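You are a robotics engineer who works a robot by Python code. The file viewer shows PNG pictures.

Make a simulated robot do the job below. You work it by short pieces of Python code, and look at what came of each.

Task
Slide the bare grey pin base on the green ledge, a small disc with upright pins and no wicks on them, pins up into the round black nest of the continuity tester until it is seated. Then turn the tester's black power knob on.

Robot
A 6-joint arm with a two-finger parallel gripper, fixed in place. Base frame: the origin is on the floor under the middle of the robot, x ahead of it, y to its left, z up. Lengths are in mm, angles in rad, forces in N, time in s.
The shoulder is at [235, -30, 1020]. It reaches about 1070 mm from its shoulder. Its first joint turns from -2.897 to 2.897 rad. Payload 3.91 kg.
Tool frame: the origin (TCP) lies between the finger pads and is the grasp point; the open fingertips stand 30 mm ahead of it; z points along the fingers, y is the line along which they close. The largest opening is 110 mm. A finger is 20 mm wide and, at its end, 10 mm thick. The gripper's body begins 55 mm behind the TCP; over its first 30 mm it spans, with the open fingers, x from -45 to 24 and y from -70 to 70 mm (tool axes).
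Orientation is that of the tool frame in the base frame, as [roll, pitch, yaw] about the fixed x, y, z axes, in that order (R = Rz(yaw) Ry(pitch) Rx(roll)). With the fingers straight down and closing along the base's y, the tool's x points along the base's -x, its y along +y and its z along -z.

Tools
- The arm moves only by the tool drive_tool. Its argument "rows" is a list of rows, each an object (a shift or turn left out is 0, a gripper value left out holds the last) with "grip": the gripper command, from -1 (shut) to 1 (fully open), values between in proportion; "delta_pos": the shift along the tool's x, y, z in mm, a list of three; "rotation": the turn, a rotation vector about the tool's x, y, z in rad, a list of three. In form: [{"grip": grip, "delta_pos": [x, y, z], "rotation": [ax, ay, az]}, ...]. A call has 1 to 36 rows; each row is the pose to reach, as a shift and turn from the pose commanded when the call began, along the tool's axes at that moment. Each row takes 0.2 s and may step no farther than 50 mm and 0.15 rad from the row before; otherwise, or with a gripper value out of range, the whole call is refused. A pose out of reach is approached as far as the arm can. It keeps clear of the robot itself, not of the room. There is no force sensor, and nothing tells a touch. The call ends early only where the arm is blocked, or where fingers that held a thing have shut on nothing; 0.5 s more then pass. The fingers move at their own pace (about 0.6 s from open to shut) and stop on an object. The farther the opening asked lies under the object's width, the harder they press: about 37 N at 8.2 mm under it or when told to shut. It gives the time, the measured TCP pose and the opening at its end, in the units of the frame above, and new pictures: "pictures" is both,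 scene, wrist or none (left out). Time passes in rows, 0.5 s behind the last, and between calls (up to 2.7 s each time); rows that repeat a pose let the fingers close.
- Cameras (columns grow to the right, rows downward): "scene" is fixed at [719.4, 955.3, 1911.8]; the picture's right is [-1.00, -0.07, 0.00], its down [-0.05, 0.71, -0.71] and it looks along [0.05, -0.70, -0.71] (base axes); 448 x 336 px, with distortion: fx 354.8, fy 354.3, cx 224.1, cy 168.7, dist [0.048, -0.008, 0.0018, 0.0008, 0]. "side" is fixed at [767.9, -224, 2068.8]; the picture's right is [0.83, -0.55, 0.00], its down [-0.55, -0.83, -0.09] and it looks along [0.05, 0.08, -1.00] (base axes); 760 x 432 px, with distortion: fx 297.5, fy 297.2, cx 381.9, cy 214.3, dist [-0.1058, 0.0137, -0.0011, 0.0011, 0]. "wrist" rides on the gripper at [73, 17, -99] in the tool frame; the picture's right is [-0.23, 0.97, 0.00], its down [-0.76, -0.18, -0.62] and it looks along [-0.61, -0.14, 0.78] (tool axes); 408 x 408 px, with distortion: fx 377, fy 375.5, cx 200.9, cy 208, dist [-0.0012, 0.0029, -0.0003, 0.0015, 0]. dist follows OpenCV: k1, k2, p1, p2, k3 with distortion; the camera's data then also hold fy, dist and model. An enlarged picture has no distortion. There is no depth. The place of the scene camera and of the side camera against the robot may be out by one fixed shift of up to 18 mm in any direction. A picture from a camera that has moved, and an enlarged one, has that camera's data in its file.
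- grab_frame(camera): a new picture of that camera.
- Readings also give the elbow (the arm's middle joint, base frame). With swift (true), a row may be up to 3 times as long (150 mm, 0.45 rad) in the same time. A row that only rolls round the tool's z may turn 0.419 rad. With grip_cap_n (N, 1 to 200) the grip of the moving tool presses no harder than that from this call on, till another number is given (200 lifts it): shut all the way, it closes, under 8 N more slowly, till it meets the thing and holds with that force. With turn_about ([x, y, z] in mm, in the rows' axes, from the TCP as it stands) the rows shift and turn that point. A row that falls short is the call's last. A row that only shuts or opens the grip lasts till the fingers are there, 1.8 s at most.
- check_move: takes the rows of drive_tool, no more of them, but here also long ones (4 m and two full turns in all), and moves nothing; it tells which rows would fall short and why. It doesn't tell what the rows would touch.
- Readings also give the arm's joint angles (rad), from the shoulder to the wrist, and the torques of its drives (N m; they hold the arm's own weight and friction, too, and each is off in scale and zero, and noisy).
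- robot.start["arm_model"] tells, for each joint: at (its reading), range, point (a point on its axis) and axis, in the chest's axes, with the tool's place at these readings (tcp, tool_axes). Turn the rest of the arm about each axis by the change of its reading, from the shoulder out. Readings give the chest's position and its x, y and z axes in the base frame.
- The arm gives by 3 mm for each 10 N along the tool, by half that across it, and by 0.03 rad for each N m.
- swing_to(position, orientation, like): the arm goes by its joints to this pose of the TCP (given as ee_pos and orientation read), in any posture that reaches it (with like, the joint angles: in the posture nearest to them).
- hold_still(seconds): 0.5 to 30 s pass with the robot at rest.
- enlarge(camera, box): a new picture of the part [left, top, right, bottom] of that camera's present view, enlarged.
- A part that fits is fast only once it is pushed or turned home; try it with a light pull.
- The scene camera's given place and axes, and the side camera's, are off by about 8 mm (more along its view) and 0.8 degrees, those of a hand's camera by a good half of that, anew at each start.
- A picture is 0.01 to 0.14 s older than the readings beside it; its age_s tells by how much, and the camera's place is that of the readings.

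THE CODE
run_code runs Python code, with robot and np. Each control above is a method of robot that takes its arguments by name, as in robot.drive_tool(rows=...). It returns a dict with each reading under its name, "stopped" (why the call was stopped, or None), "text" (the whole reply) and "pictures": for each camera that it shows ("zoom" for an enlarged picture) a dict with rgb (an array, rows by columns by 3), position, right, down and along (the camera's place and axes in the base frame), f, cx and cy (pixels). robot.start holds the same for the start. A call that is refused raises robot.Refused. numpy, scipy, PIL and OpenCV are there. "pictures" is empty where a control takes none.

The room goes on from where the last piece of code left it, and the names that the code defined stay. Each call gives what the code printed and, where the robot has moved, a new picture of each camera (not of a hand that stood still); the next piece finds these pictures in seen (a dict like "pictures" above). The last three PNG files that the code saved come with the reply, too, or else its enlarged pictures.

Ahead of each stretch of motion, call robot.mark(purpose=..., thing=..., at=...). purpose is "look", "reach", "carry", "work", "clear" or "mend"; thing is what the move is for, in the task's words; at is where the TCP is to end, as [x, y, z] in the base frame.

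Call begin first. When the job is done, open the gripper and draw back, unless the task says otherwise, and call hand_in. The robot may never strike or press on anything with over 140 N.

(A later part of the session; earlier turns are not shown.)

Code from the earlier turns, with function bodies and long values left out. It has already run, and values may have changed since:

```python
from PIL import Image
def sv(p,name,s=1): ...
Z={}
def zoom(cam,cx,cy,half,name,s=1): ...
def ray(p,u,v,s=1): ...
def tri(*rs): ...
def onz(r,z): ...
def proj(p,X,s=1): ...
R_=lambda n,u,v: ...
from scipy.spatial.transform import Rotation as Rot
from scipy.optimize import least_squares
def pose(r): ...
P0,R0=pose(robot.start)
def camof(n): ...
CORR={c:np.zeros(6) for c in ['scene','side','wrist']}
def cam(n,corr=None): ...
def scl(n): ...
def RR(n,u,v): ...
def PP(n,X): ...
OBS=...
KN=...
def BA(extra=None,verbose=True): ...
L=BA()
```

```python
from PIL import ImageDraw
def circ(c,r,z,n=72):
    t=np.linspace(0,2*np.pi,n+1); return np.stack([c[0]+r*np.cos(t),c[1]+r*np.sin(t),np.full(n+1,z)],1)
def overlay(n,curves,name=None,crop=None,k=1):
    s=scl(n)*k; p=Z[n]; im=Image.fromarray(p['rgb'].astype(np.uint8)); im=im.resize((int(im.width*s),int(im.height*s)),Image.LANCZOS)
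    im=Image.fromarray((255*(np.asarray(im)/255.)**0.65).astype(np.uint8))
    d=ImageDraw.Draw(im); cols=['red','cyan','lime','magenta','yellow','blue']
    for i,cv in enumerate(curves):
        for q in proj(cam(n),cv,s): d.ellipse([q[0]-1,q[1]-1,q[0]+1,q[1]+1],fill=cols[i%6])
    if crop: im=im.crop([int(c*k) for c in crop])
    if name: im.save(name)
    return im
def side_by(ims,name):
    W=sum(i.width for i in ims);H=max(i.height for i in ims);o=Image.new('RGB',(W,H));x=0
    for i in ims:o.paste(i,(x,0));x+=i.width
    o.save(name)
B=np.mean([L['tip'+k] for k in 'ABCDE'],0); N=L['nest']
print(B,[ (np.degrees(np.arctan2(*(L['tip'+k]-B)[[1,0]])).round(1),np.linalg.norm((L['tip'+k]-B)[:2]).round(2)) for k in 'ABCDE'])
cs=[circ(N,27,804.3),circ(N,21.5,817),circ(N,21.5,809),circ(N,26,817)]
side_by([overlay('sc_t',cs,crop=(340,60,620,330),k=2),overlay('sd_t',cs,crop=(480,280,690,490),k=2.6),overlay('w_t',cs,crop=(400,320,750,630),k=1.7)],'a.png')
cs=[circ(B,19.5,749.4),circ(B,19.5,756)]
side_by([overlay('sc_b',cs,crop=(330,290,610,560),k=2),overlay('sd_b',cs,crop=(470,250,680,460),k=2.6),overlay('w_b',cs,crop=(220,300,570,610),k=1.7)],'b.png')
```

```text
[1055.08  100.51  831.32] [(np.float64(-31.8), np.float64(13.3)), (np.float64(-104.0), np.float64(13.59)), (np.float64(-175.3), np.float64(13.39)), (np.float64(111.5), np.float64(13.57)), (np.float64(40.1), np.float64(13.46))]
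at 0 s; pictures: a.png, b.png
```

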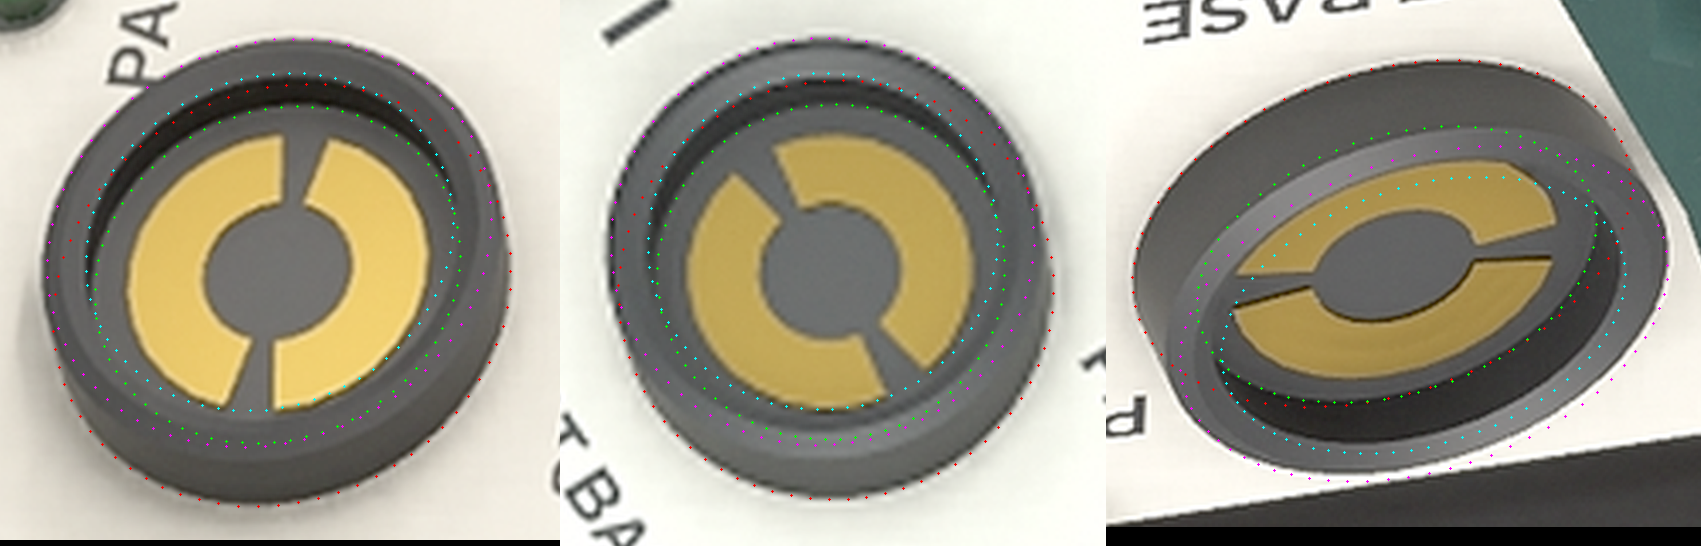

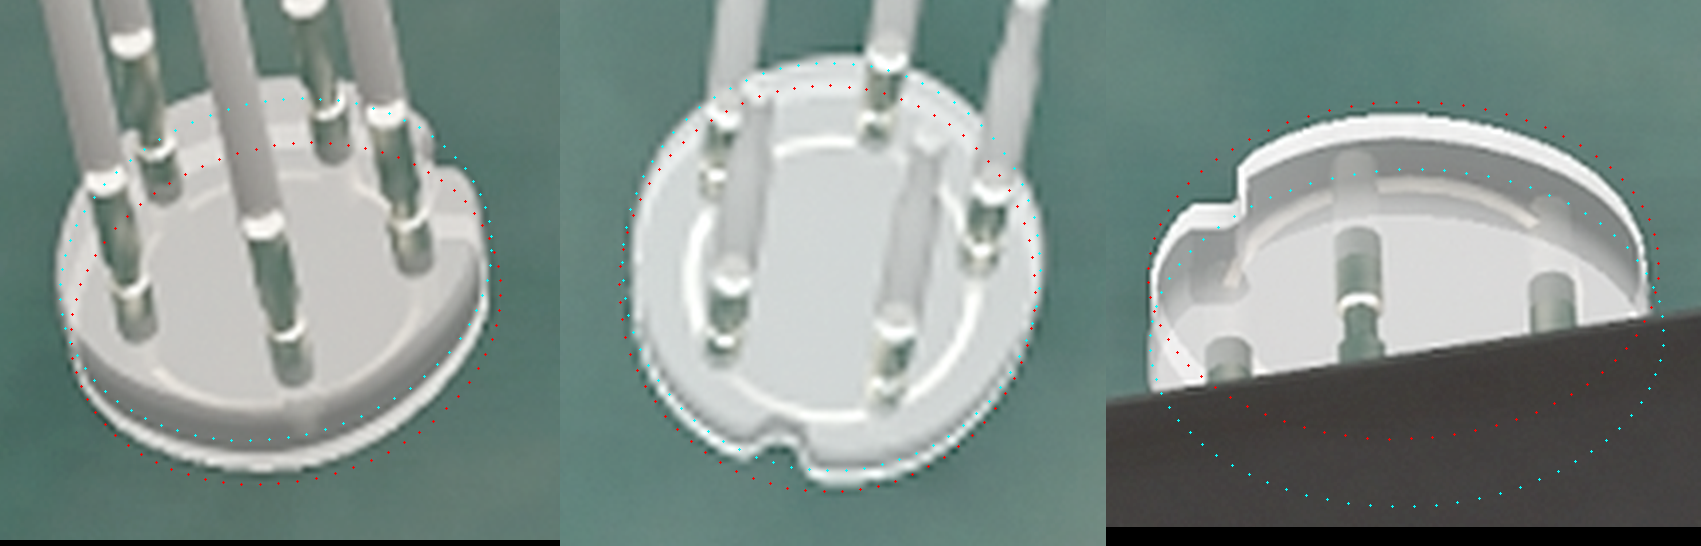

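```python
RD=np.diag([-1.,1,-1])
def Rz(a): return Rot.from_euler('z',a,degrees=True).as_matrix()
def toolR(yaw,tilt=0,az=215):
    a=np.radians(az); ax=np.array([-np.sin(a),np.cos(a),0])
    return Rot.from_rotvec(ax*np.radians(tilt)).as_matrix()@Rz(yaw)@RD
CMD=[P0.copy(),R0.copy(),1.0]
def g_of(w): return float(np.clip(w/55.-1,-1,1))
def rows_of(path):
    P,R,_=CMD; out=[]
    for p,r,g in path:
        d=dict(delta_pos=(R.T@(np.array(p)-P)).tolist(),rotation=Rot.from_matrix(R.T@r).as_rotvec().tolist())
        if g is not None: d['grip']=g
        out.append(d)
    return out
def chk(path): 
    return robot.check_move(rows=rows_of(path))['text']
print(chk([([1055,100,886],toolR(22),None),([1055,100,805],toolR(22),None),([1055,100,900],toolR(22),None),([959,402,900],toolR(22),None),([959,402,860],toolR(22),None)]))
K=np.array([956.5,470.1,816])
for t,az in [(0,215),(5,215),(7,215),(8,190),(10,180),(12,170)]:
    path=[]
    for yaw,h in [(0,100),(0,0),(-45,0),(-90,0),(-90,100)]:
        R=toolR(yaw,t,az); path.append((K-R[:,2]*(30+h),R,None))
    print(t,az,chk(path))
sp=robot.start['pictures']
print('green bin corner',tri(ray(sp['scene'],83,140),ray(sp['side'],459,68)), tri(ray(sp['scene'],76,175),ray(sp['side'],420,42)))
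for z in (900,1000,1100): print(z,onz(ray(sp['scene'],43,285),z),onz(ray(sp['side'],374,13),z))
# gripper body corners in the tool frame
for nm,r,ax,val in [('dark lower -x',RR('sc_g',331,390),0,-23),('dark lower +x',RR('sc_g',470,397),0,23),('dark lower z55',RR('sc_g',331,390),2,-62),('dark lower +x z',RR('sc_g',470,397),2,-62),('sd dark',RR('sd_g',738,352),2,-62),('sd dark',RR('sd_g',738,352),0,-22)]:
    o=R0.T@(r[0]-P0); d=R0.T@r[1]; print(nm,o+d*(val-o[ax])/d[ax])
```

```text
every row is in reach
0 215 would fall short: row 1, 2, 3, 4, 5 (row 1: the arm is stretched; short by 28.0 mm and 0.0 rad; no clear posture reaches the last pose from here; it does with the tool turned by [0.367, -0.367, 0.0] rad about the base axes)
5 215 every row is in reach
7 215 every row is in reach
8 190 every row is in reach
10 180 every row is in reach
12 170 every row is in reach
green bin corner (array([1261.91,  103.01, 1169.78]), [27.974484892541103, 27.974484892541188]) (array([1222.63,  256.26, 1161.98]), [19.886929695640273, 19.886929695640603])
900 [1296.7   476.57  900.  ] [1297.28  637.62  900.  ]
1000 [1239.64  523.88 1000.  ] [1251.98  563.9  1000.  ]
1100 [1182.58  571.2  1100.  ] [1206.69  490.18 1100.  ]
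dark lower -x [-23.    57.46 -57.91]
dark lower +x [ 23.    54.06 -54.89]
dark lower z55 [-24.06  61.79 -62.  ]
dark lower +x z [ 20.68  61.59 -62.  ]
sd dark [-25.11 -54.68 -62.  ]
sd dark [-22.   -49.63 -49.77]
at 0 s; pictures: scene, wrist, side
```

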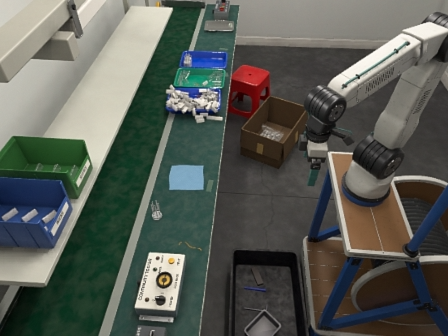

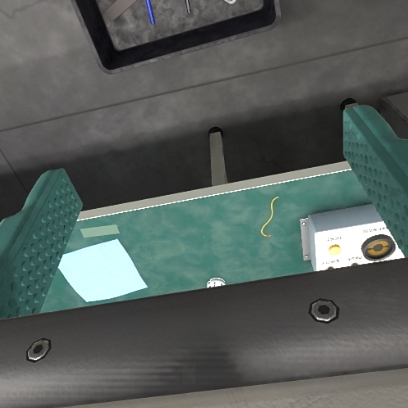

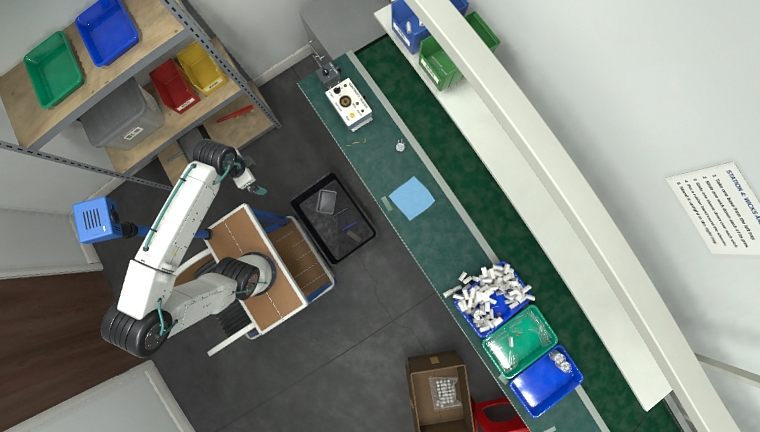

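```python
from scipy.spatial.transform import Slerp
from math import comb
LOG=[]
def bez(ctrl,n,R1=None,g1=None,rfrac=1.0,gfrac=0.8):
    P,R,g=CMD; c=np.array([P]+[np.array(q,float) for q in ctrl]); m=len(c)-1
    t=np.linspace(0,1,600); C=sum(comb(m,i)*((1-t)**(m-i)*t**i)[:,None]*c[i] for i in range(m+1))
    s=np.r_[0,np.cumsum(np.linalg.norm(np.diff(C,axis=0),axis=1))]; s=s/s[-1] if s[-1]>1e-9 else t
    sl=Slerp([0,1],Rot.from_matrix([R,R if R1 is None else R1])); out=[]
    for i in range(1,n+1):
        u=0.5-0.5*np.cos(np.pi*i/n)
        p=np.array([np.interp(u,s,C[:,k]) for k in range(3)])
        out.append((p,sl(min(1,u/rfrac)).as_matrix(),None if g1 is None else float(g+(g1-g)*min(1,u/gfrac))))
    return out
def go(path,**kw):
    r=robot.drive_tool(rows=rows_of(path),**kw)
    CMD[0]=np.array(path[-1][0],float); CMD[1]=path[-1][1]
    gs=[p[2] for p in path if p[2] is not None]
    if gs: CMD[2]=gs[-1]
    LOG.append(r); P,R=pose(r)
    print(r['text']); print('stopped',r['stopped'],'err',P-CMD[0],np.degrees(Rot.from_matrix(R@CMD[1].T).as_rotvec()))
    return r
robot.mark(purpose='reach',thing='bare grey pin base',at=[1055,100.5,808])
r=go(bez([[900,125,1060],[1055,100.5,990],[1055,100.5,885]],23,toolR(22),g_of(60),rfrac=0.9))
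```

```text
clock: 5.0
ee_pos: [1054.2, 101.9, 884.3]
orientation: [-3.14, -0.005, -2.758]
width: 61.1
joint angles: [-0.159, 1.129, 0.0, 0.717, -0.002, 1.299, -0.225]
joint torques: [0.54, -26.73, 0.7, -6.77, 0.08, -0.17, -0.02]
elbow: [633.9, 34.5, 1167.0]
joints allow a turn about the tool's z of: [3.142, -2.793]
chest position: [234.8, -0.7, 1020.2]
chest axes: [[1.0, 0.0, -0.0001], [0.0, 1.0, 0.0], [0.0001, 0.0, 1.0]]
stopped None err [-0.8  1.4 -0.7] [-0.19  0.23 -0.02]
at 5 s; pictures: scene, wrist, side
```

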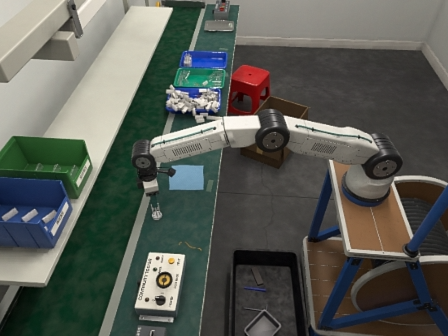

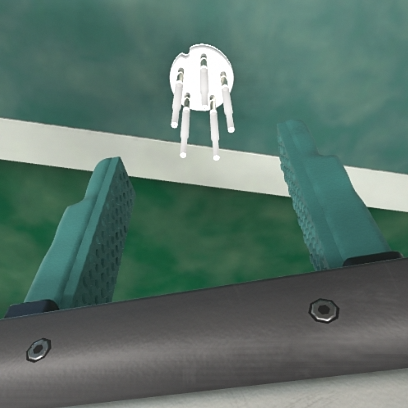

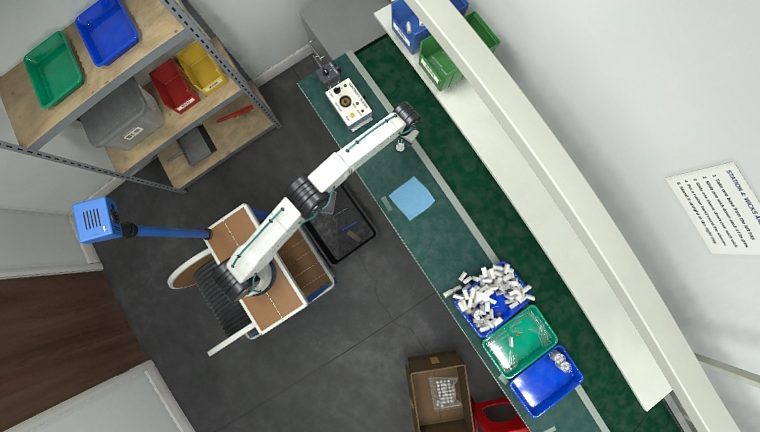

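```python
P1,R1=pose(r); W1=r['width']
zoom('wrist',202,103,66,'w1_b',2)
zoom('scene',155,200,24,'sc1_b',2)
zoom('side',404,140,16,'sd1_b',1.5)
for k in 'ABCDE': print(k,PP('w1_b',L['tip'+k]))
for n in ['sc1_b','sd1_b']:
    for q in ([10,-W1/2,30],[-10,-W1/2,30],[0,W1/2+9,30],[0,-W1/2-9,30]): print(n,q,PP(n,P1+R1@q))
```

```text
w1_b (408, 408, 3) 1160.6 200.9 528.4
sc1_b (333, 448, 3) 2456.1 700.9 -49.9
sd1_b (434, 760, 3) 3705.2 101.4 1151.4
A [278.84 733.48]
B [217.32 540.2 ]
C [409.26 431.07]
D [581.88 574.28]
E [488.52 750.57]
sc1_b [10, -30.55, 30] [446.38 240.62]
sc1_b [-10, -30.55, 30] [375.8  257.17]
sc1_b [0, 39.55, 30] [454.25 434.98]
sc1_b [0, -39.55, 30] [405.82 225.9 ]
sd1_b [10, -30.55, 30] [603.14 438.42]
sd1_b [-10, -30.55, 30] [652.7  366.77]
sd1_b [0, 39.55, 30] [369.61 232.39]
sd1_b [0, -39.55, 30] [661.22 424.5 ]
at 5 s; pictures: w1_b.png, sc1_b.png, sd1_b.png
```

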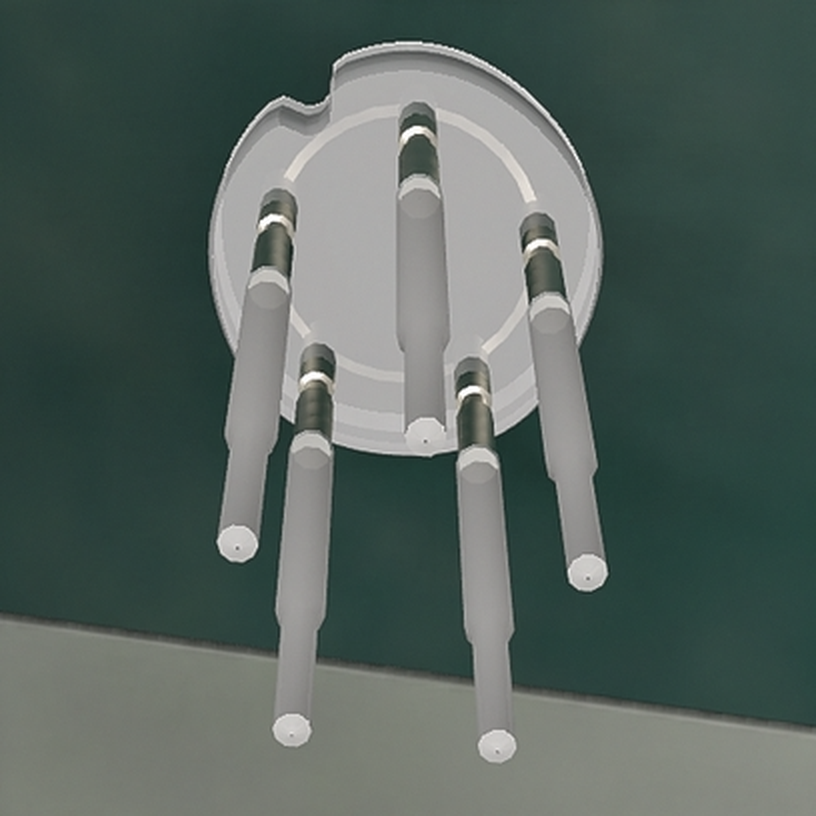

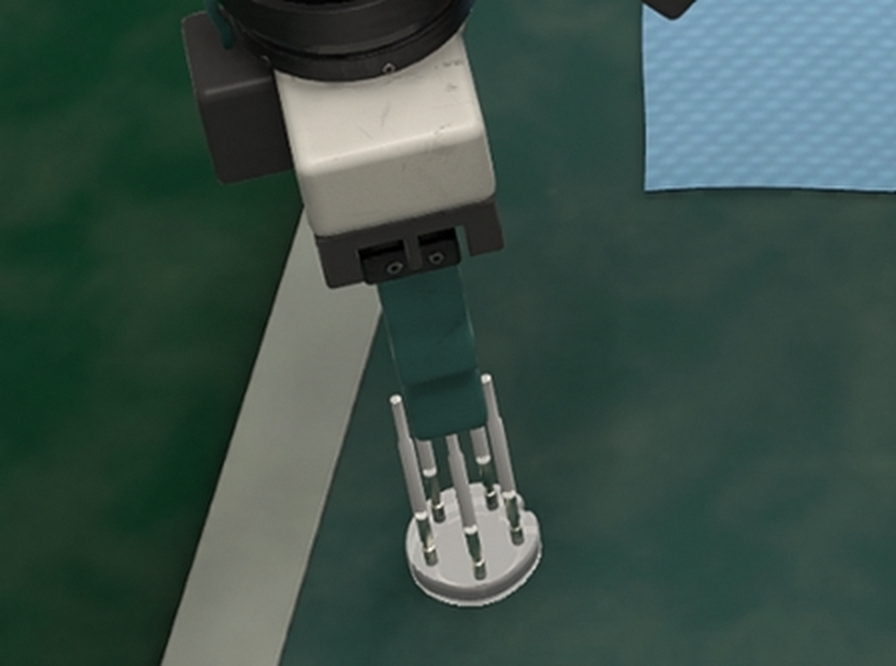

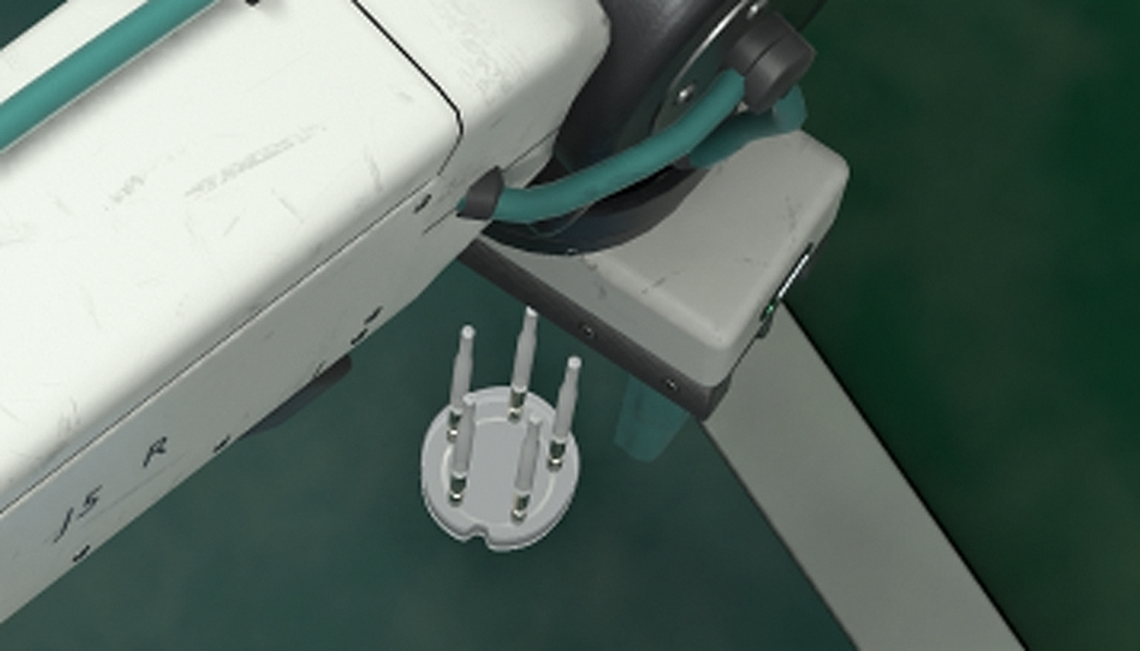

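```python
for k,uv in zip('ABCDE',[(292,732),(237,545),(425,438),(588,575),(497,748)]): OBS['tip'+k].append(('w1_b',*uv))
KN+= [('sc1_b',451,435,P1+R1@[0,W1/2+9,30],4),('sd1_b',614,441,P1+R1@[10,-W1/2,30],5)]
L=BA()
B=np.mean([L['tip'+k] for k in 'ABCDE'],0); N=L['nest']
print(B,[ (np.degrees(np.arctan2(*(L['tip'+k]-B)[[1,0]])).round(1),np.linalg.norm((L['tip'+k]-B)[:2]).round(2)) for k in 'ABCDE'])
for k in 'ABCDE': print(k,R1.T@(L['tip'+k]-P1))
```

```text
cost 35.257654417050105 80
scene [1.78 7.71 2.85] [-0.01 -0.34 -0.32]
side [-17.92  -7.35  -3.33] [-0.38 -0.32  0.12]
wrist [ 0.12 -2.69 -2.12] [0.26 0.19 0.07]
nest [958.43 402.87 809.28] [0.63 0.56 1.17] [[0.8, 0.4], [1.0, 0.4], [0.7, 0.8]]
cl1 [885.3  -54.66 751.39] [0.52 0.58 1.31] [[-0.5, 0.2], [-0.5, 0.3], [-0.4, 0.1]]
cl2 [1031.72  -42.2   751.12] [0.66 0.49 1.4 ] [[-0.2, 0.1], [-0.2, 0.4], [0.1, 0.4]]
cl3 [1048.18 -188.48  751.33] [0.84 0.69 1.49] [[-0.2, 0.1], [-0.1, 0.1], [-0.1, -0.1]]
cl4 [ 901.67 -201.06  750.94] [0.7  0.8  1.45] [[-0.5, -0.2], [-0.5, 0.3]]
tp1 [851.54 -44.43 749.66] [0.48 0.59 1.26] [[-0.2, -0.3], [-0.2, -0.1], [-0.0, -0.2]]
tp2 [873.79 -46.06 749.66] [0.5  0.57 1.26] [[0.1, -0.0], [0.1, -0.0], [0.1, 0.1]]
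tp3 [ 868.85 -115.76  749.67] [0.56 0.66 1.26] [[0.3, -0.1], [0.4, -0.4], [-0.0, -0.3]]
tp4 [ 846.83 -114.21  749.65] [0.54 0.68 1.26] [[-0.0, -0.1], [-0.4, 0.5], [0.5, 0.5]]
wi1 [943.47 228.7  750.77] [0.49 0.44 1.25] [[-0.5, -0.3], [-0.3, -0.1], [-0.2, -0.7]]
wi2 [855.6  252.48 750.56] [0.46 0.5  1.2 ] [[0.3, -0.0], [0.2, -0.1], [0.2, 0.2]]
fl1 [916.09 285.23 751.59] [0.64 0.56 1.35] [[0.1, -0.4], [-0.4, -0.5]]
fl2 [1025.19  285.19  751.44] [0.75 0.54 1.42] [[-0.0, -0.5], [-0.6, -0.4]]
I [956.96 446.03 804.7 ] [0.69 0.64 1.31] [[0.2, 0.0], [0.2, -0.2]]
O [980.39 470.87 804.75] [0.73 0.67 1.35] [[0.1, 0.0], [0.1, -0.1]]
kin [959.56 470.72 829.59] [0.72 0.66 1.26] [[-0.7, -0.1], [-0.8, 0.6]]
kout [971.66 470.79 829.27] [0.73 0.66 1.27] [[-0.7, -0.1], [-0.8, 0.6]]
tipA [1066.19   94.43  831.48] [0.59 0.24 1.12] [[-0.1, 0.2], [-0.5, 0.4], [-0.6, 1.7]]
tipB [1051.63   88.45  831.38] [0.56 0.23 1.14] [[0.6, 0.3], [0.4, -1.8], [-3.6, -2.0]]
tipC [1041.63  100.41  831.41] [0.52 0.23 1.12] [[0.4, -0.0], [1.0, -1.5], [-0.9, -3.5]]
tipD [1050.02  113.83  831.65] [0.53 0.25 1.08] [[-0.2, -0.2], [0.6, 0.9], [3.6, -0.0]]
tipE [1065.21  109.94  831.44] [0.57 0.25 1.08] [[0.0, 0.1], [0.0, 1.0], [1.8, 2.1]]
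w_fl [-0.92 -3.84]
w_fl [5.52 3.25]
w_fr [-1.91 -5.4 ]
w_fr [-2.61  9.02]
sc_g [ 1.49 -0.19]
sd_g [-1.27  0.66]
sc1_b [ 3.43 -2.14]
sd1_b [-8.08  0.47]
[1054.94  101.41  831.47] [(np.float64(-31.8), np.float64(13.25)), (np.float64(-104.3), np.float64(13.38)), (np.float64(-175.7), np.float64(13.34)), (np.float64(111.6), np.float64(13.36)), (np.float64(39.7), np.float64(13.36))]
A [ -8.59 -11.34  52.8 ]
B [  7.15 -11.43  52.97]
C [11.95  3.4  52.94]
D [-0.85 12.71 52.63]
E [-13.49   3.42  52.79]
at 5 s; pictures: none, as the robot has not moved
```

```python
robot.mark(purpose='reach',thing='bare grey pin base',at=[1054.4,102.6,805])
tgt=np.array([1055.2,101.2,805.7])
path=bez([tgt],7,None,g_of(46),gfrac=1.0)
path+=[(tgt,CMD[1],-1.0)]
r=go(path,grip_cap_n=15)
P2,R2=pose(r)
zoom('wrist',204,200,130,'w2_b',2)
zoom('scene',155,205,22,'sc2_b',2)
```

```text
clock: 8.0
ee_pos: [1054.5, 102.9, 806.0]
orientation: [-3.14, 0.001, -2.758]
width: 27.6
joint angles: [-0.162, 1.204, 0.0, 0.757, -0.002, 1.18, -0.222]
joint torques: [0.57, -26.65, 0.64, -6.23, 0.02, -0.13, -0.03]
elbow: [643.0, 38.0, 1136.3]
joints allow a turn about the tool's z of: [3.142, -2.793]
chest position: [234.8, -0.7, 1020.2]
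chest axes: [[1.0, 0.0, -0.0001], [0.0, 1.0, 0.0], [0.0001, 0.0, 1.0]]
stopped None err [-0.7  1.7  0.3] [-0.06 -0.09 -0.02]
w2_b (408, 408, 3) 588.7 199.4 216.3
sc2_b (333, 448, 3) 2686.8 745.5 -107.9
at 8 s; pictures: scene, wrist, side, w2_b.png, sc2_b.png
```

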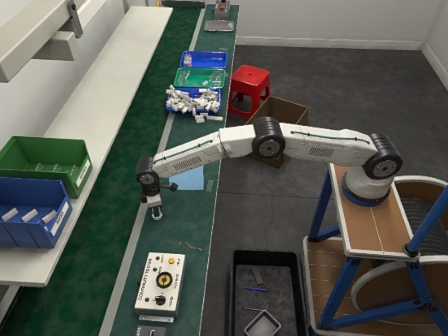

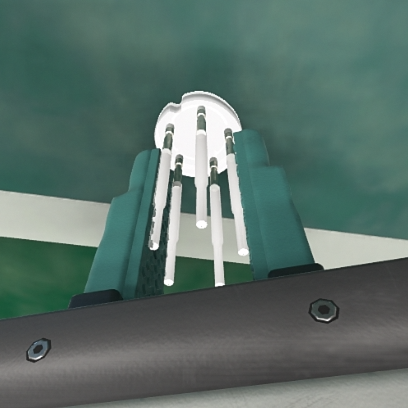

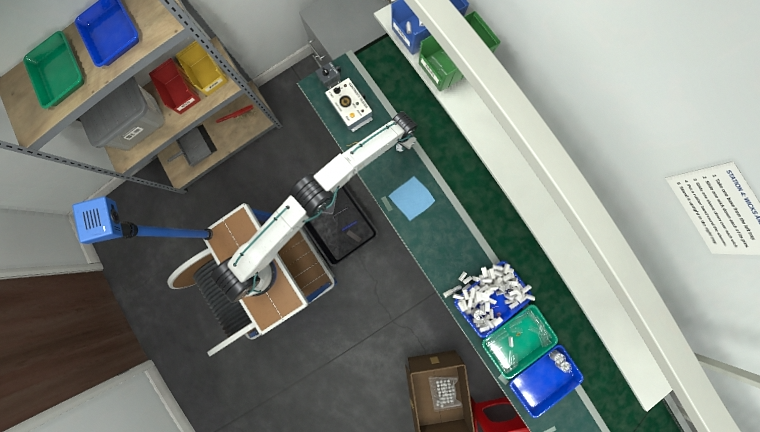

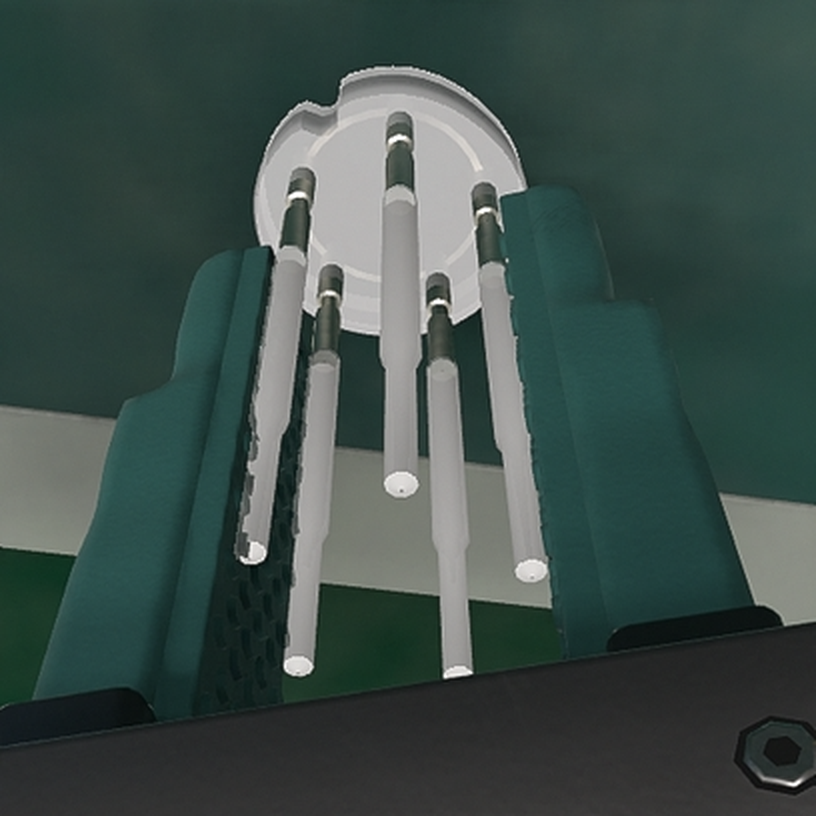

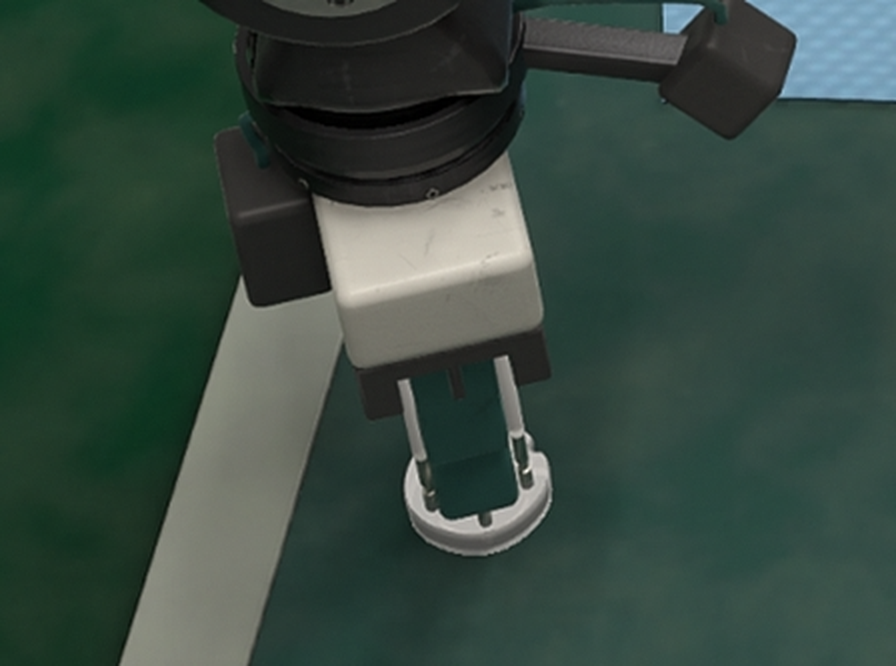

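```python
for k,uv in zip('ABCD',[(298,666),(252,552),(401,486),(531,572)]): print(k,PP('w2_b',L['tip'+k])-uv)
Bt=R2.T@(np.array([B[0],B[1],749.7])-P2); print('disc bottom in tool',Bt)
OFF=np.array([-0.75,1.55,-0.2])
seatTCP=N-CMD[1]@Bt; print(seatTCP)
above=seatTCP-OFF+[0,0,20]
path=bez([[1055.2,101.2,925],[1010,230,935],[above[0],above[1],940],above],18)
print(np.array([p[0] for p in path]))
robot.mark(purpose='carry',thing='bare grey pin base into the round black nest',at=seatTCP.tolist())
r=go(path)
P3,R3=pose(r)
zoom('wrist',230,130,120,'w3_b',2)
zoom('scene',160,275,30,'sc3_b',2)
zoom('side',346,98,22,'sd3_b',1.5)
```

```text
A [-10.28  22.01]
B [-15.92  22.37]
C [-13.99  20.63]
D [-9.18 22.86]
disc bottom in tool [ 0.21 -1.46 56.3 ]
[958.08 404.3  865.58]
[[1055.19  101.23  808.69]
 [1055.02  101.7   817.53]
 [1054.28  103.86  831.82]
 [1052.2   109.89  850.36]
 [1047.93  122.39  870.57]
 [1041.21  142.36  888.99]
 [1032.59  168.36  903.49]
 [1022.82  198.19  913.87]
 [1012.54  230.    920.66]
 [1002.22  262.3   924.4 ]
 [ 992.27  293.83  925.52]
 [ 983.03  323.43  924.26]
 [ 974.82  350.02  920.75]
 [ 967.95  372.49  914.97]
 [ 962.78  389.57  906.85]
 [ 959.78  399.57  896.99]
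 [ 958.89  402.55  888.76]
 [ 958.83  402.75  885.78]]
clock: 12.1
ee_pos: [957.6, 405.4, 885.3]
orientation: [3.138, 0.001, -2.76]
width: 27.6
joint angles: [-0.541, 1.187, 0.0, 0.599, 0.003, 1.353, 0.155]
joint torques: [0.88, -27.2, 0.67, -6.71, 0.13, -0.05, -0.17]
elbow: [593.0, 181.9, 1144.0]
joints allow a turn about the tool's z of: [2.793, -3.142]
chest position: [234.9, -0.6, 1020.2]
chest axes: [[1.0, 0.0, -0.0002], [0.0, 1.0, -0.0001], [0.0002, 0.0001, 1.0]]
stopped None err [-1.23  2.65 -0.48] [ 0.21  0.02 -0.14]
w3_b (408, 408, 3) 638.3 155.0 336.5
sc3_b (333, 448, 3) 1985.0 580.5 -424.3
sd3_b (434, 760, 3) 2732.6 720.9 1309.4
at 12 s; pictures: scene, wrist, side, w3_b.png, sc3_b.png, sd3_b.png
```

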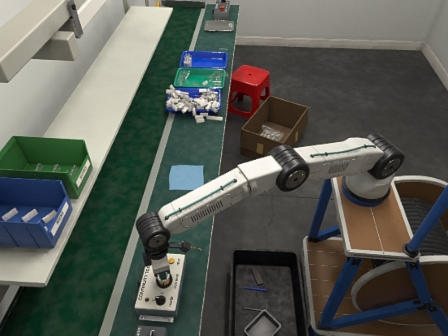

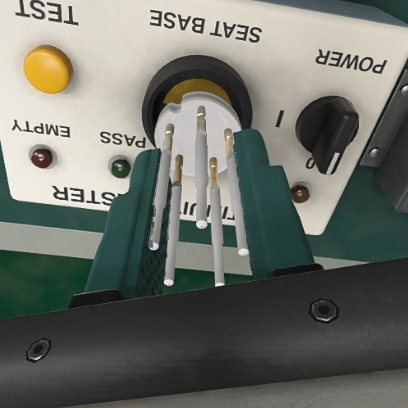

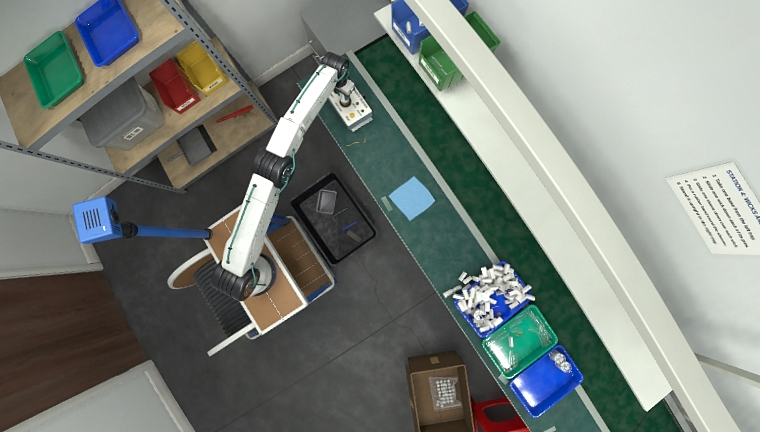

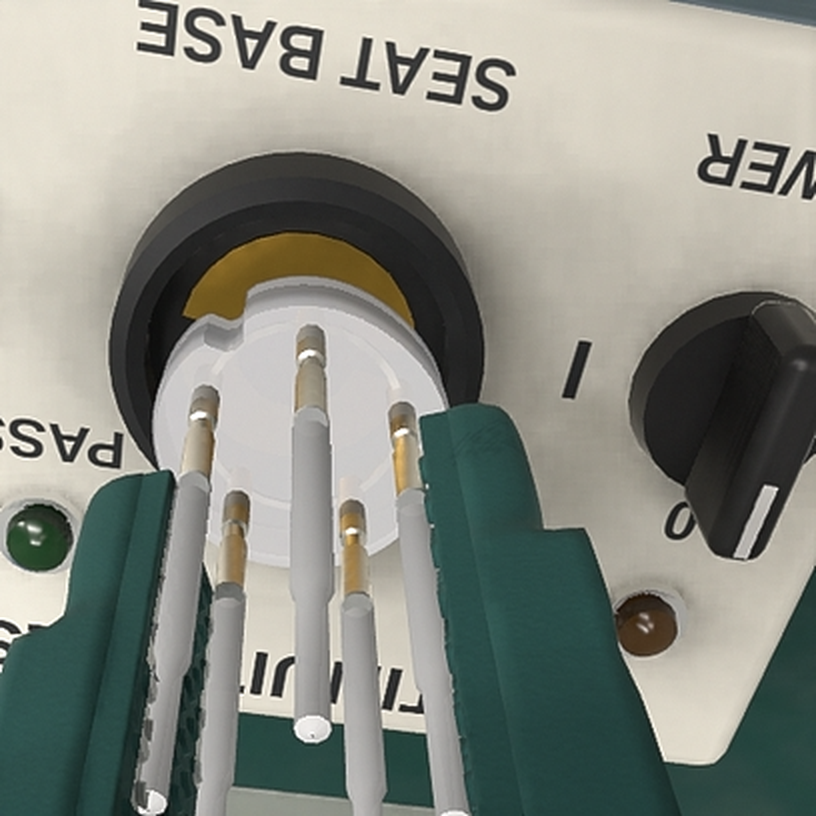

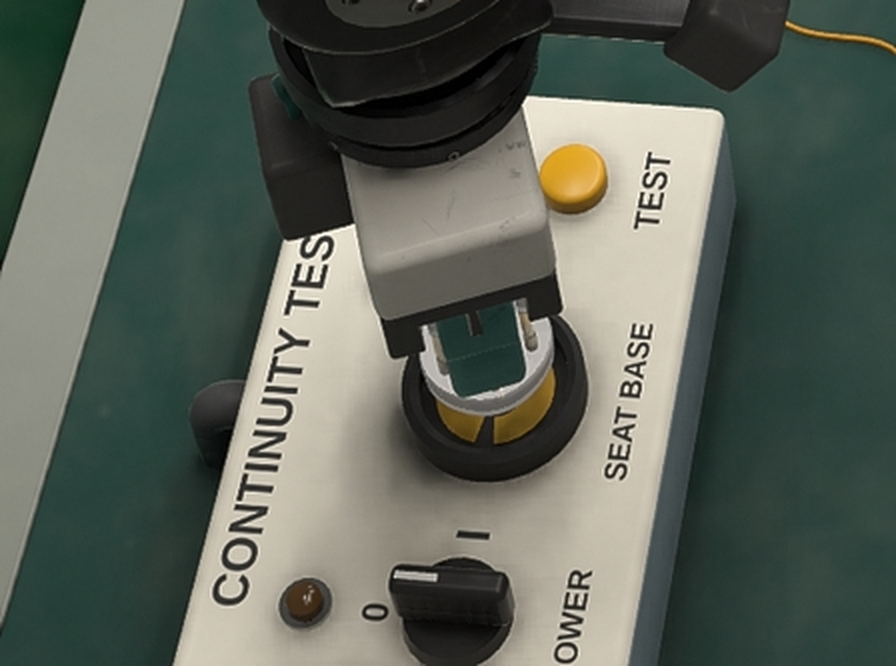

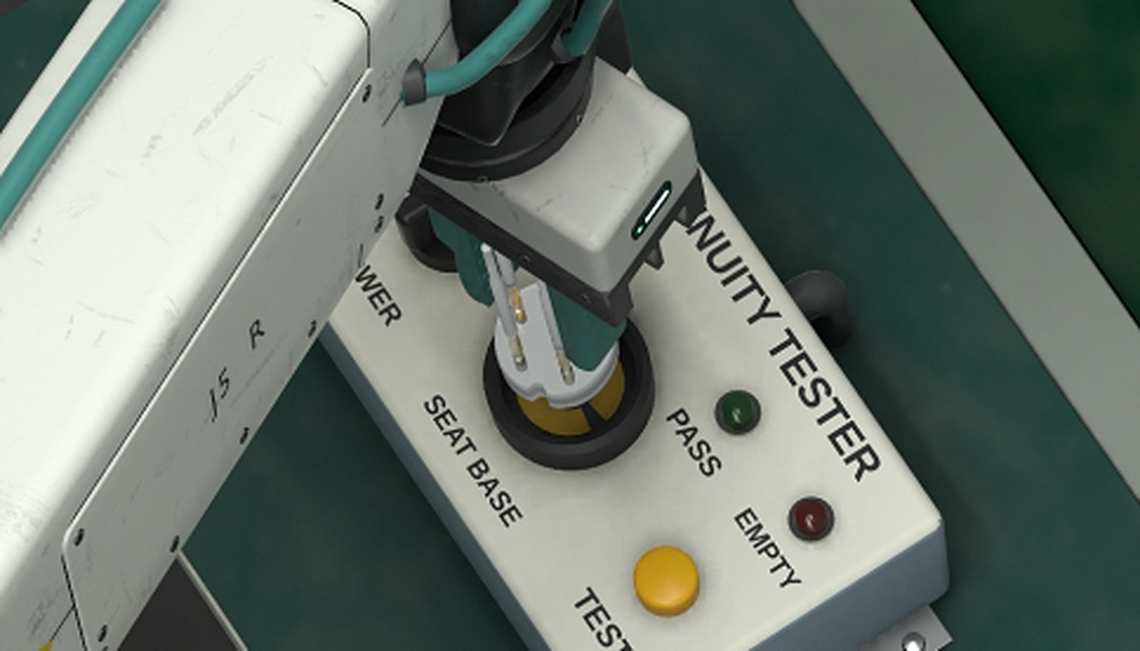

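```python
zoom('wrist',325,135,60,'w3_k',2)
for k,uv in [('I',(576,369)),('kin',(770,486)),('kout',(742,557))]: print(k,PP('w3_b',L[k])-uv)
D=P3+R3@Bt; print('disc',D,'nest',N)
cs=[circ(N,26.7,804.7),circ(N,17.5,809.3),circ(D,19,D[2]),circ(D,18.5,D[2]+9)]
side_by([overlay('sc3_b',cs,crop=(390,280,600,490),k=2.6),overlay('sd3_b',cs,crop=(465,275,675,485),k=2.6),overlay('w3_b',cs,crop=(90,140,530,580),k=1.25)],'a.png')
cs=[circ(B,19,749.7),circ(B,18.5,758.7)]
side_by([overlay('sc2_b',cs,crop=(380,380,590,590),k=2.6),overlay('w1_b',cs,crop=(190,20,630,460),k=1.25),overlay('w2_b',cs,crop=(230,50,550,370),k=1.7)],'b.png')
```

```text
w3_k (408, 408, 3) 1277.1 -215.5 451.9
I [ 1.08 -3.78]
kin [ 3.78 -0.77]
kout [ 0.02 -0.82]
disc [957.93 404.18 828.99] nest [958.43 402.87 809.28]
at 12 s; pictures: w3_k.png, a.png, b.png
```

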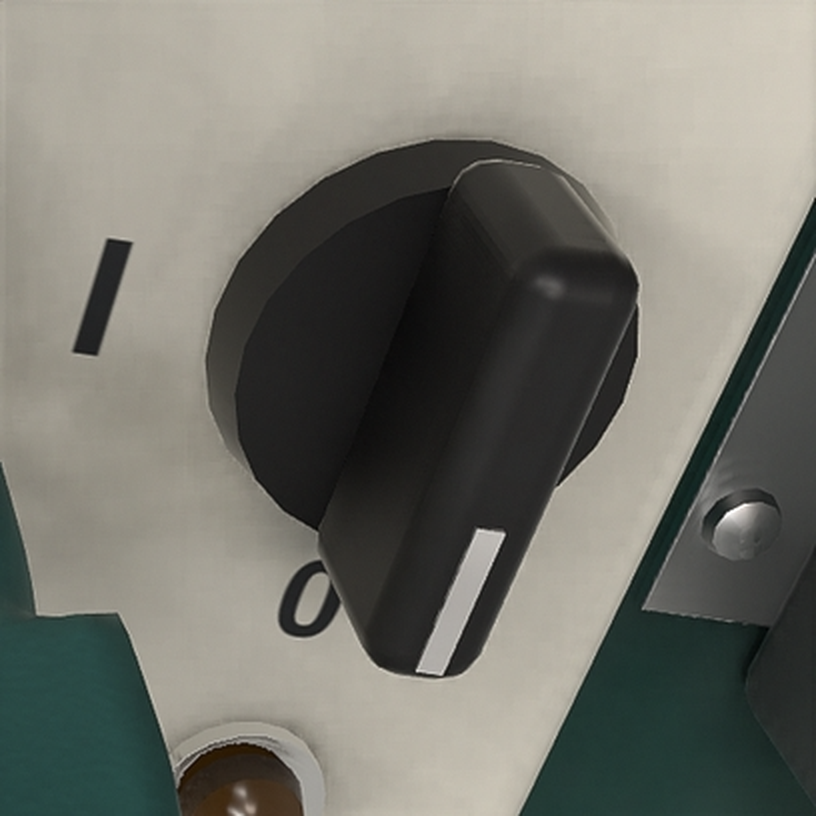

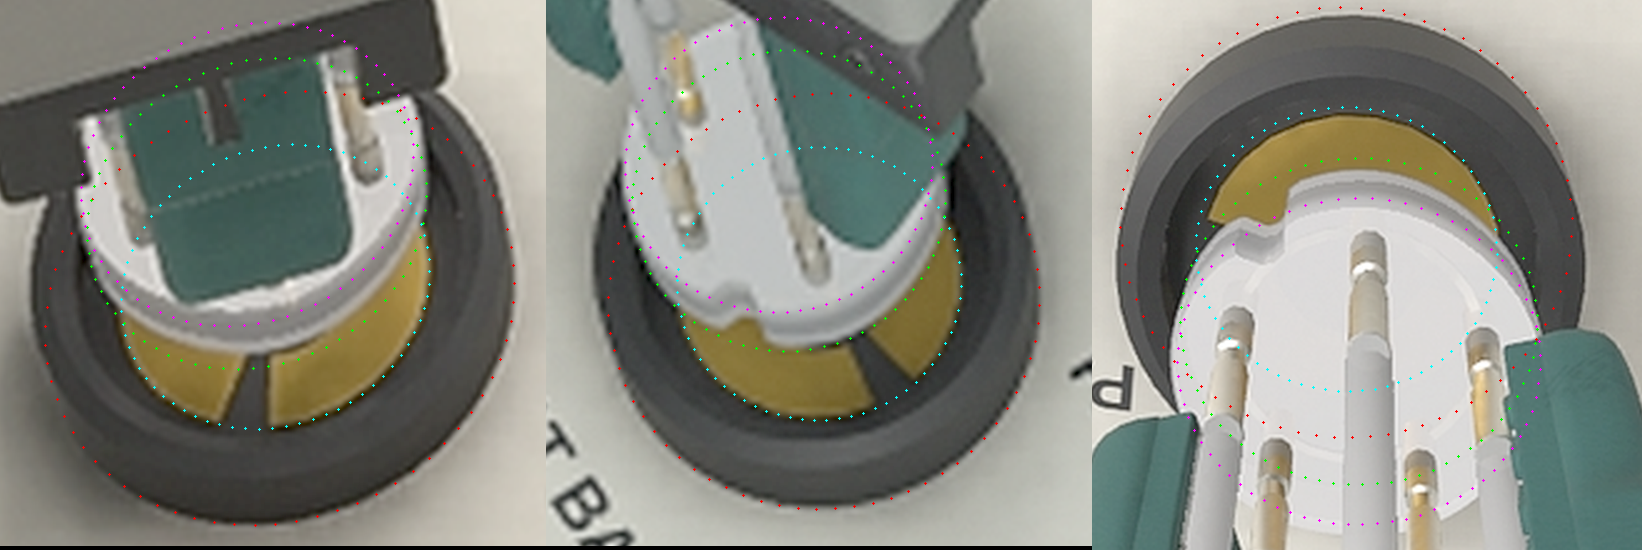

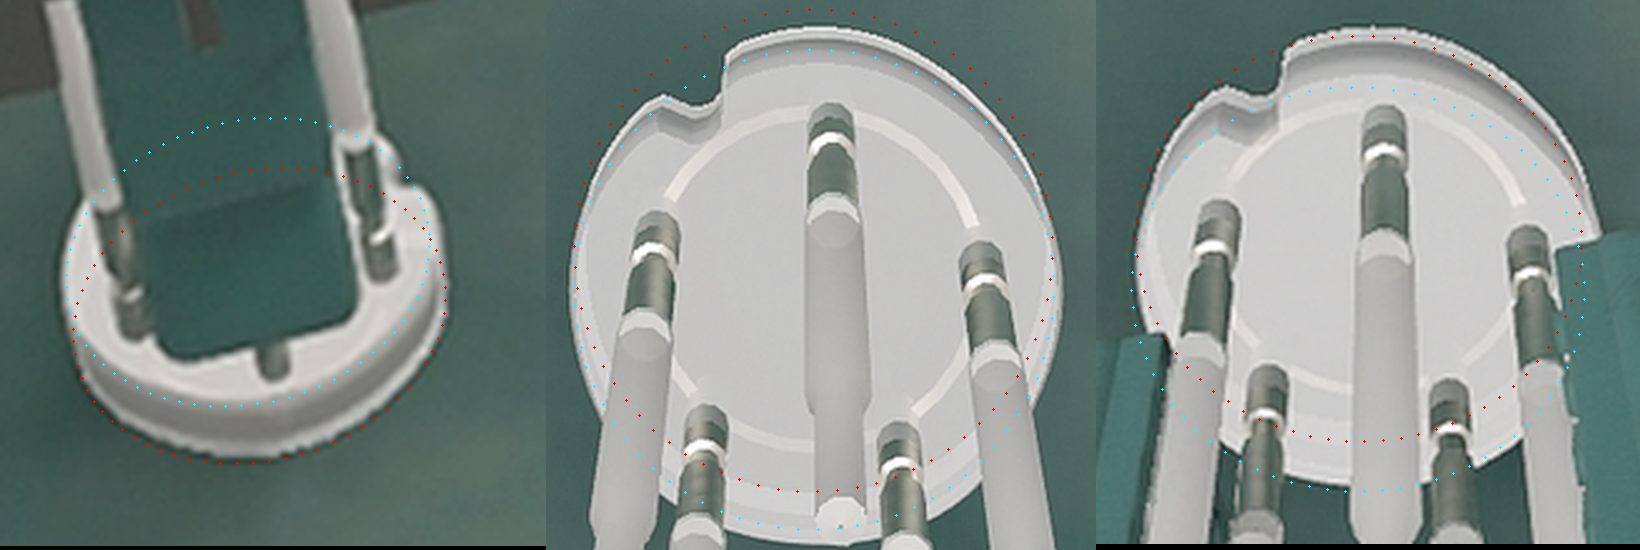

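```python
for n,P,R in [('w_t',P0,R0),('w_fl',P0,R0),('w1_b',P1,R1),('w2_b',P2,R2),('w3_b',P3,R3),('w3_k',P3,R3)]:
    p=Z[n]; print(n,R.T@(p['position']-P),np.round(R.T@p['along'],4).tolist(),np.round(R.T@p['right'],4).tolist())
p=seen['wrist']; print(R3.T@(p['position']-P3),np.round(R3.T@p['along'],4).tolist())
print(r['ee_pos'],r['orientation'])
# disc bottom-edge points read from the overlay picture
def un(x,y,x0,crop,k): return ((x-x0+0.5)/k+crop[0]-0.5,(y+0.5)/k+crop[1]-0.5)
pts=[('sc3_b',un(x,y,0,(390,280),2.6)) for x,y in [(115,300),(160,336),(240,355),(320,338),(390,288)]]
pts+=[('sd3_b',un(x,y,546,(465,275),2.6)) for x,y in [(660,293),(700,326),(790,346),(850,336),(910,295)]]
pts+=[('w3_b',un(x,y,1092,(90,140),1.25)) for x,y in [(1200,260),(1300,181),(1355,170),(1420,184),(1490,235),(1528,300)]]
def fitc(pts,x0,fixr=None):
    def res(x):
        rr=fixr or x[3]; out=[]
        for n,uv in pts:
            o,d=RR(n,*uv); C=circ(x,rr,x[2],1440); dist=np.linalg.norm(np.cross(C-o,d),axis=1).min()
            sg=np.sign(np.linalg.norm(onz((o,d),x[2])[:2]-x[:2])-rr); out.append(dist*sg)
        return out
    s=least_squares(res,x0,diff_step=1e-5); return s.x,s.fun
print(fitc(pts,np.r_[D,19]))
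pts=[('sc3_b',un(x,y,0,(390,280),2.6)) for x,y in [(130,478),(260,523),(400,478),(490,375),(514,290)]]
pts+=[('sd3_b',un(x,y,546,(465,275),2.6)) for x,y in [(620,385),(700,470),(815,506),(940,466),(1025,360)]]
pts+=[('w3_b',un(x,y,1092,(90,140),1.25)) for x,y in [(1117,250),(1160,125),(1250,42),(1350,15),(1460,44),(1545,130),(1585,260)]]
print(fitc(pts,np.r_[N[:2],804.7,26.5]))
```

```text
w_t [  73.21   16.   -100.06] [-0.6055, -0.1397, 0.7835] [-0.226, 0.9741, -0.0009]
w_fl [  73.21   16.   -100.06] [-0.6055, -0.1397, 0.7835] [-0.226, 0.9741, -0.0009]
w1_b [ 72.22  14.77 -97.86] [-0.6068, -0.1388, 0.7826] [-0.226, 0.9741, -0.0025]
w2_b [ 73.68  17.43 -99.2 ] [-0.6064, -0.1431, 0.7822] [-0.2277, 0.9738, 0.0017]
w3_b [ 72.88  15.31 -99.22] [-0.6099, -0.139, 0.7801] [-0.2237, 0.9747, -0.0011]
w3_k [ 72.88  15.31 -99.22] [-0.6099, -0.139, 0.7801] [-0.2237, 0.9747, -0.0011]
[ 72.88  15.31 -99.22] [-0.6099, -0.139, 0.7801]
[957.6, 405.4, 885.3] [3.138, 0.001, -2.76]
(array([957.97, 403.65, 830.17,  18.59]), array([ 0.09, -0.15, -0.13,  0.12,  0.6 ,  0.99,  0.61, -0.11,  0.16,
        0.38, -0.58, -0.67, -0.36, -0.52, -0.59,  0.14]))
(array([958.48, 403.29, 807.16,  26.94]), array([-0.92,  0.31,  0.4 ,  0.09,  0.09,  0.52,  0.4 ,  0.78,  0.29,
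        0.07,  0.36, -1.1 , -0.73, -0.2 , -0.34, -0.73,  0.87]))
at 12 s; pictures: none, as the robot has not moved
```

```python
dp={'sc':[('sc3_b',un(x,y,0,(390,280),2.6)) for x,y in [(115,300),(160,336),(240,355),(320,338),(390,288)]],
'sd':[('sd3_b',un(x,y,546,(465,275),2.6)) for x,y in [(660,293),(700,326),(790,346),(850,336),(910,295)]],
'w':[('w3_b',un(x,y,1092,(90,140),1.25)) for x,y in [(1200,260),(1300,181),(1355,170),(1420,184),(1490,235),(1528,300)]]}
npn={'sc':pts[:5],'sd':pts[5:10],'w':pts[10:]}
def c2(pp,z,rr):
    Q=np.array([onz(RR(n,*uv),z)[:2] for n,uv in pp]); s=least_squares(lambda c:np.linalg.norm(Q-c,axis=1)-rr,N[:2]); return s.x,np.abs(s.fun).max().round(2)
for zd in (829,830,831):
    print(zd,{k:(c2(dp[k],zd,18.8)[0]-c2(npn[k],804.7,26.5)[0]) for k in dp})
print({k:c2(npn[k],804.7,26.5) for k in dp},{k:c2(dp[k],830,18.8) for k in dp})
```

```text
829 {'sc': array([-0.36,  0.41]), 'sd': array([-0.36,  0.8 ]), 'w': array([0.  , 0.34])}
830 {'sc': array([-0.58,  0.91]), 'sd': array([-0.51,  0.32]), 'w': array([-0.35,  0.26])}
831 {'sc': array([-0.8,  1.4]), 'sd': array([-0.66, -0.16]), 'w': array([-0.71,  0.17])}
{'sc': (array([958.25, 402.46]), np.float64(0.46)), 'sd': (array([958.05, 403.5 ]), np.float64(0.35)), 'w': (array([959.25, 403.68]), np.float64(1.46))} {'sc': (array([957.67, 403.36]), np.float64(0.25)), 'sd': (array([957.54, 403.82]), np.float64(0.49)), 'w': (array([958.9 , 403.93]), np.float64(0.32))}
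at 12 s; pictures: none, as the robot has not moved
```

```python
robot.mark(purpose='carry',thing='bare grey pin base into the round black nest',at=[958.2,404.2,864])
c0=CMD[0].copy(); tgt=c0+[0.5,-0.5,-22.5]
r=go(bez([c0+[0.5,-0.5,-5],c0+[0.5,-0.5,-10],tgt],7))
P4,R4=pose(r)
zoom('wrist',204,200,130,'w4_b',2)
zoom('scene',162,278,18,'sc4_b',2)
zoom('side',346,98,14,'sd4_b',1.5)
```

```text
clock: 13.8
ee_pos: [959.8, 402.7, 870.1]
orientation: [-3.139, 0.007, -2.758]
width: 27.7
joint angles: [-0.539, 1.203, 0.0, 0.607, -0.002, 1.326, 0.157]
joint torques: [0.51, -22.18, 0.74, -4.56, 0.09, -0.54, -0.16]
elbow: [592.4, 187.1, 1137.5]
joints allow a turn about the tool's z of: [2.793, -3.142]
chest position: [234.5, -0.8, 1020.3]
chest axes: [[1.0, 0.0, 0.0003], [0.0, 1.0, 0.0001], [-0.0003, -0.0001, 1.0]]
stopped None err [0.47 0.45 6.82] [ 0.01 -0.43 -0.02]
w4_b (408, 408, 3) 588.7 199.4 216.3
sc4_b (333, 448, 3) 3315.8 801.0 -848.7
sd4_b (434, 760, 3) 3705.2 838.5 1694.3
at 14 s; pictures: scene, wrist, side, w4_b.png, sc4_b.png, sd4_b.png
```

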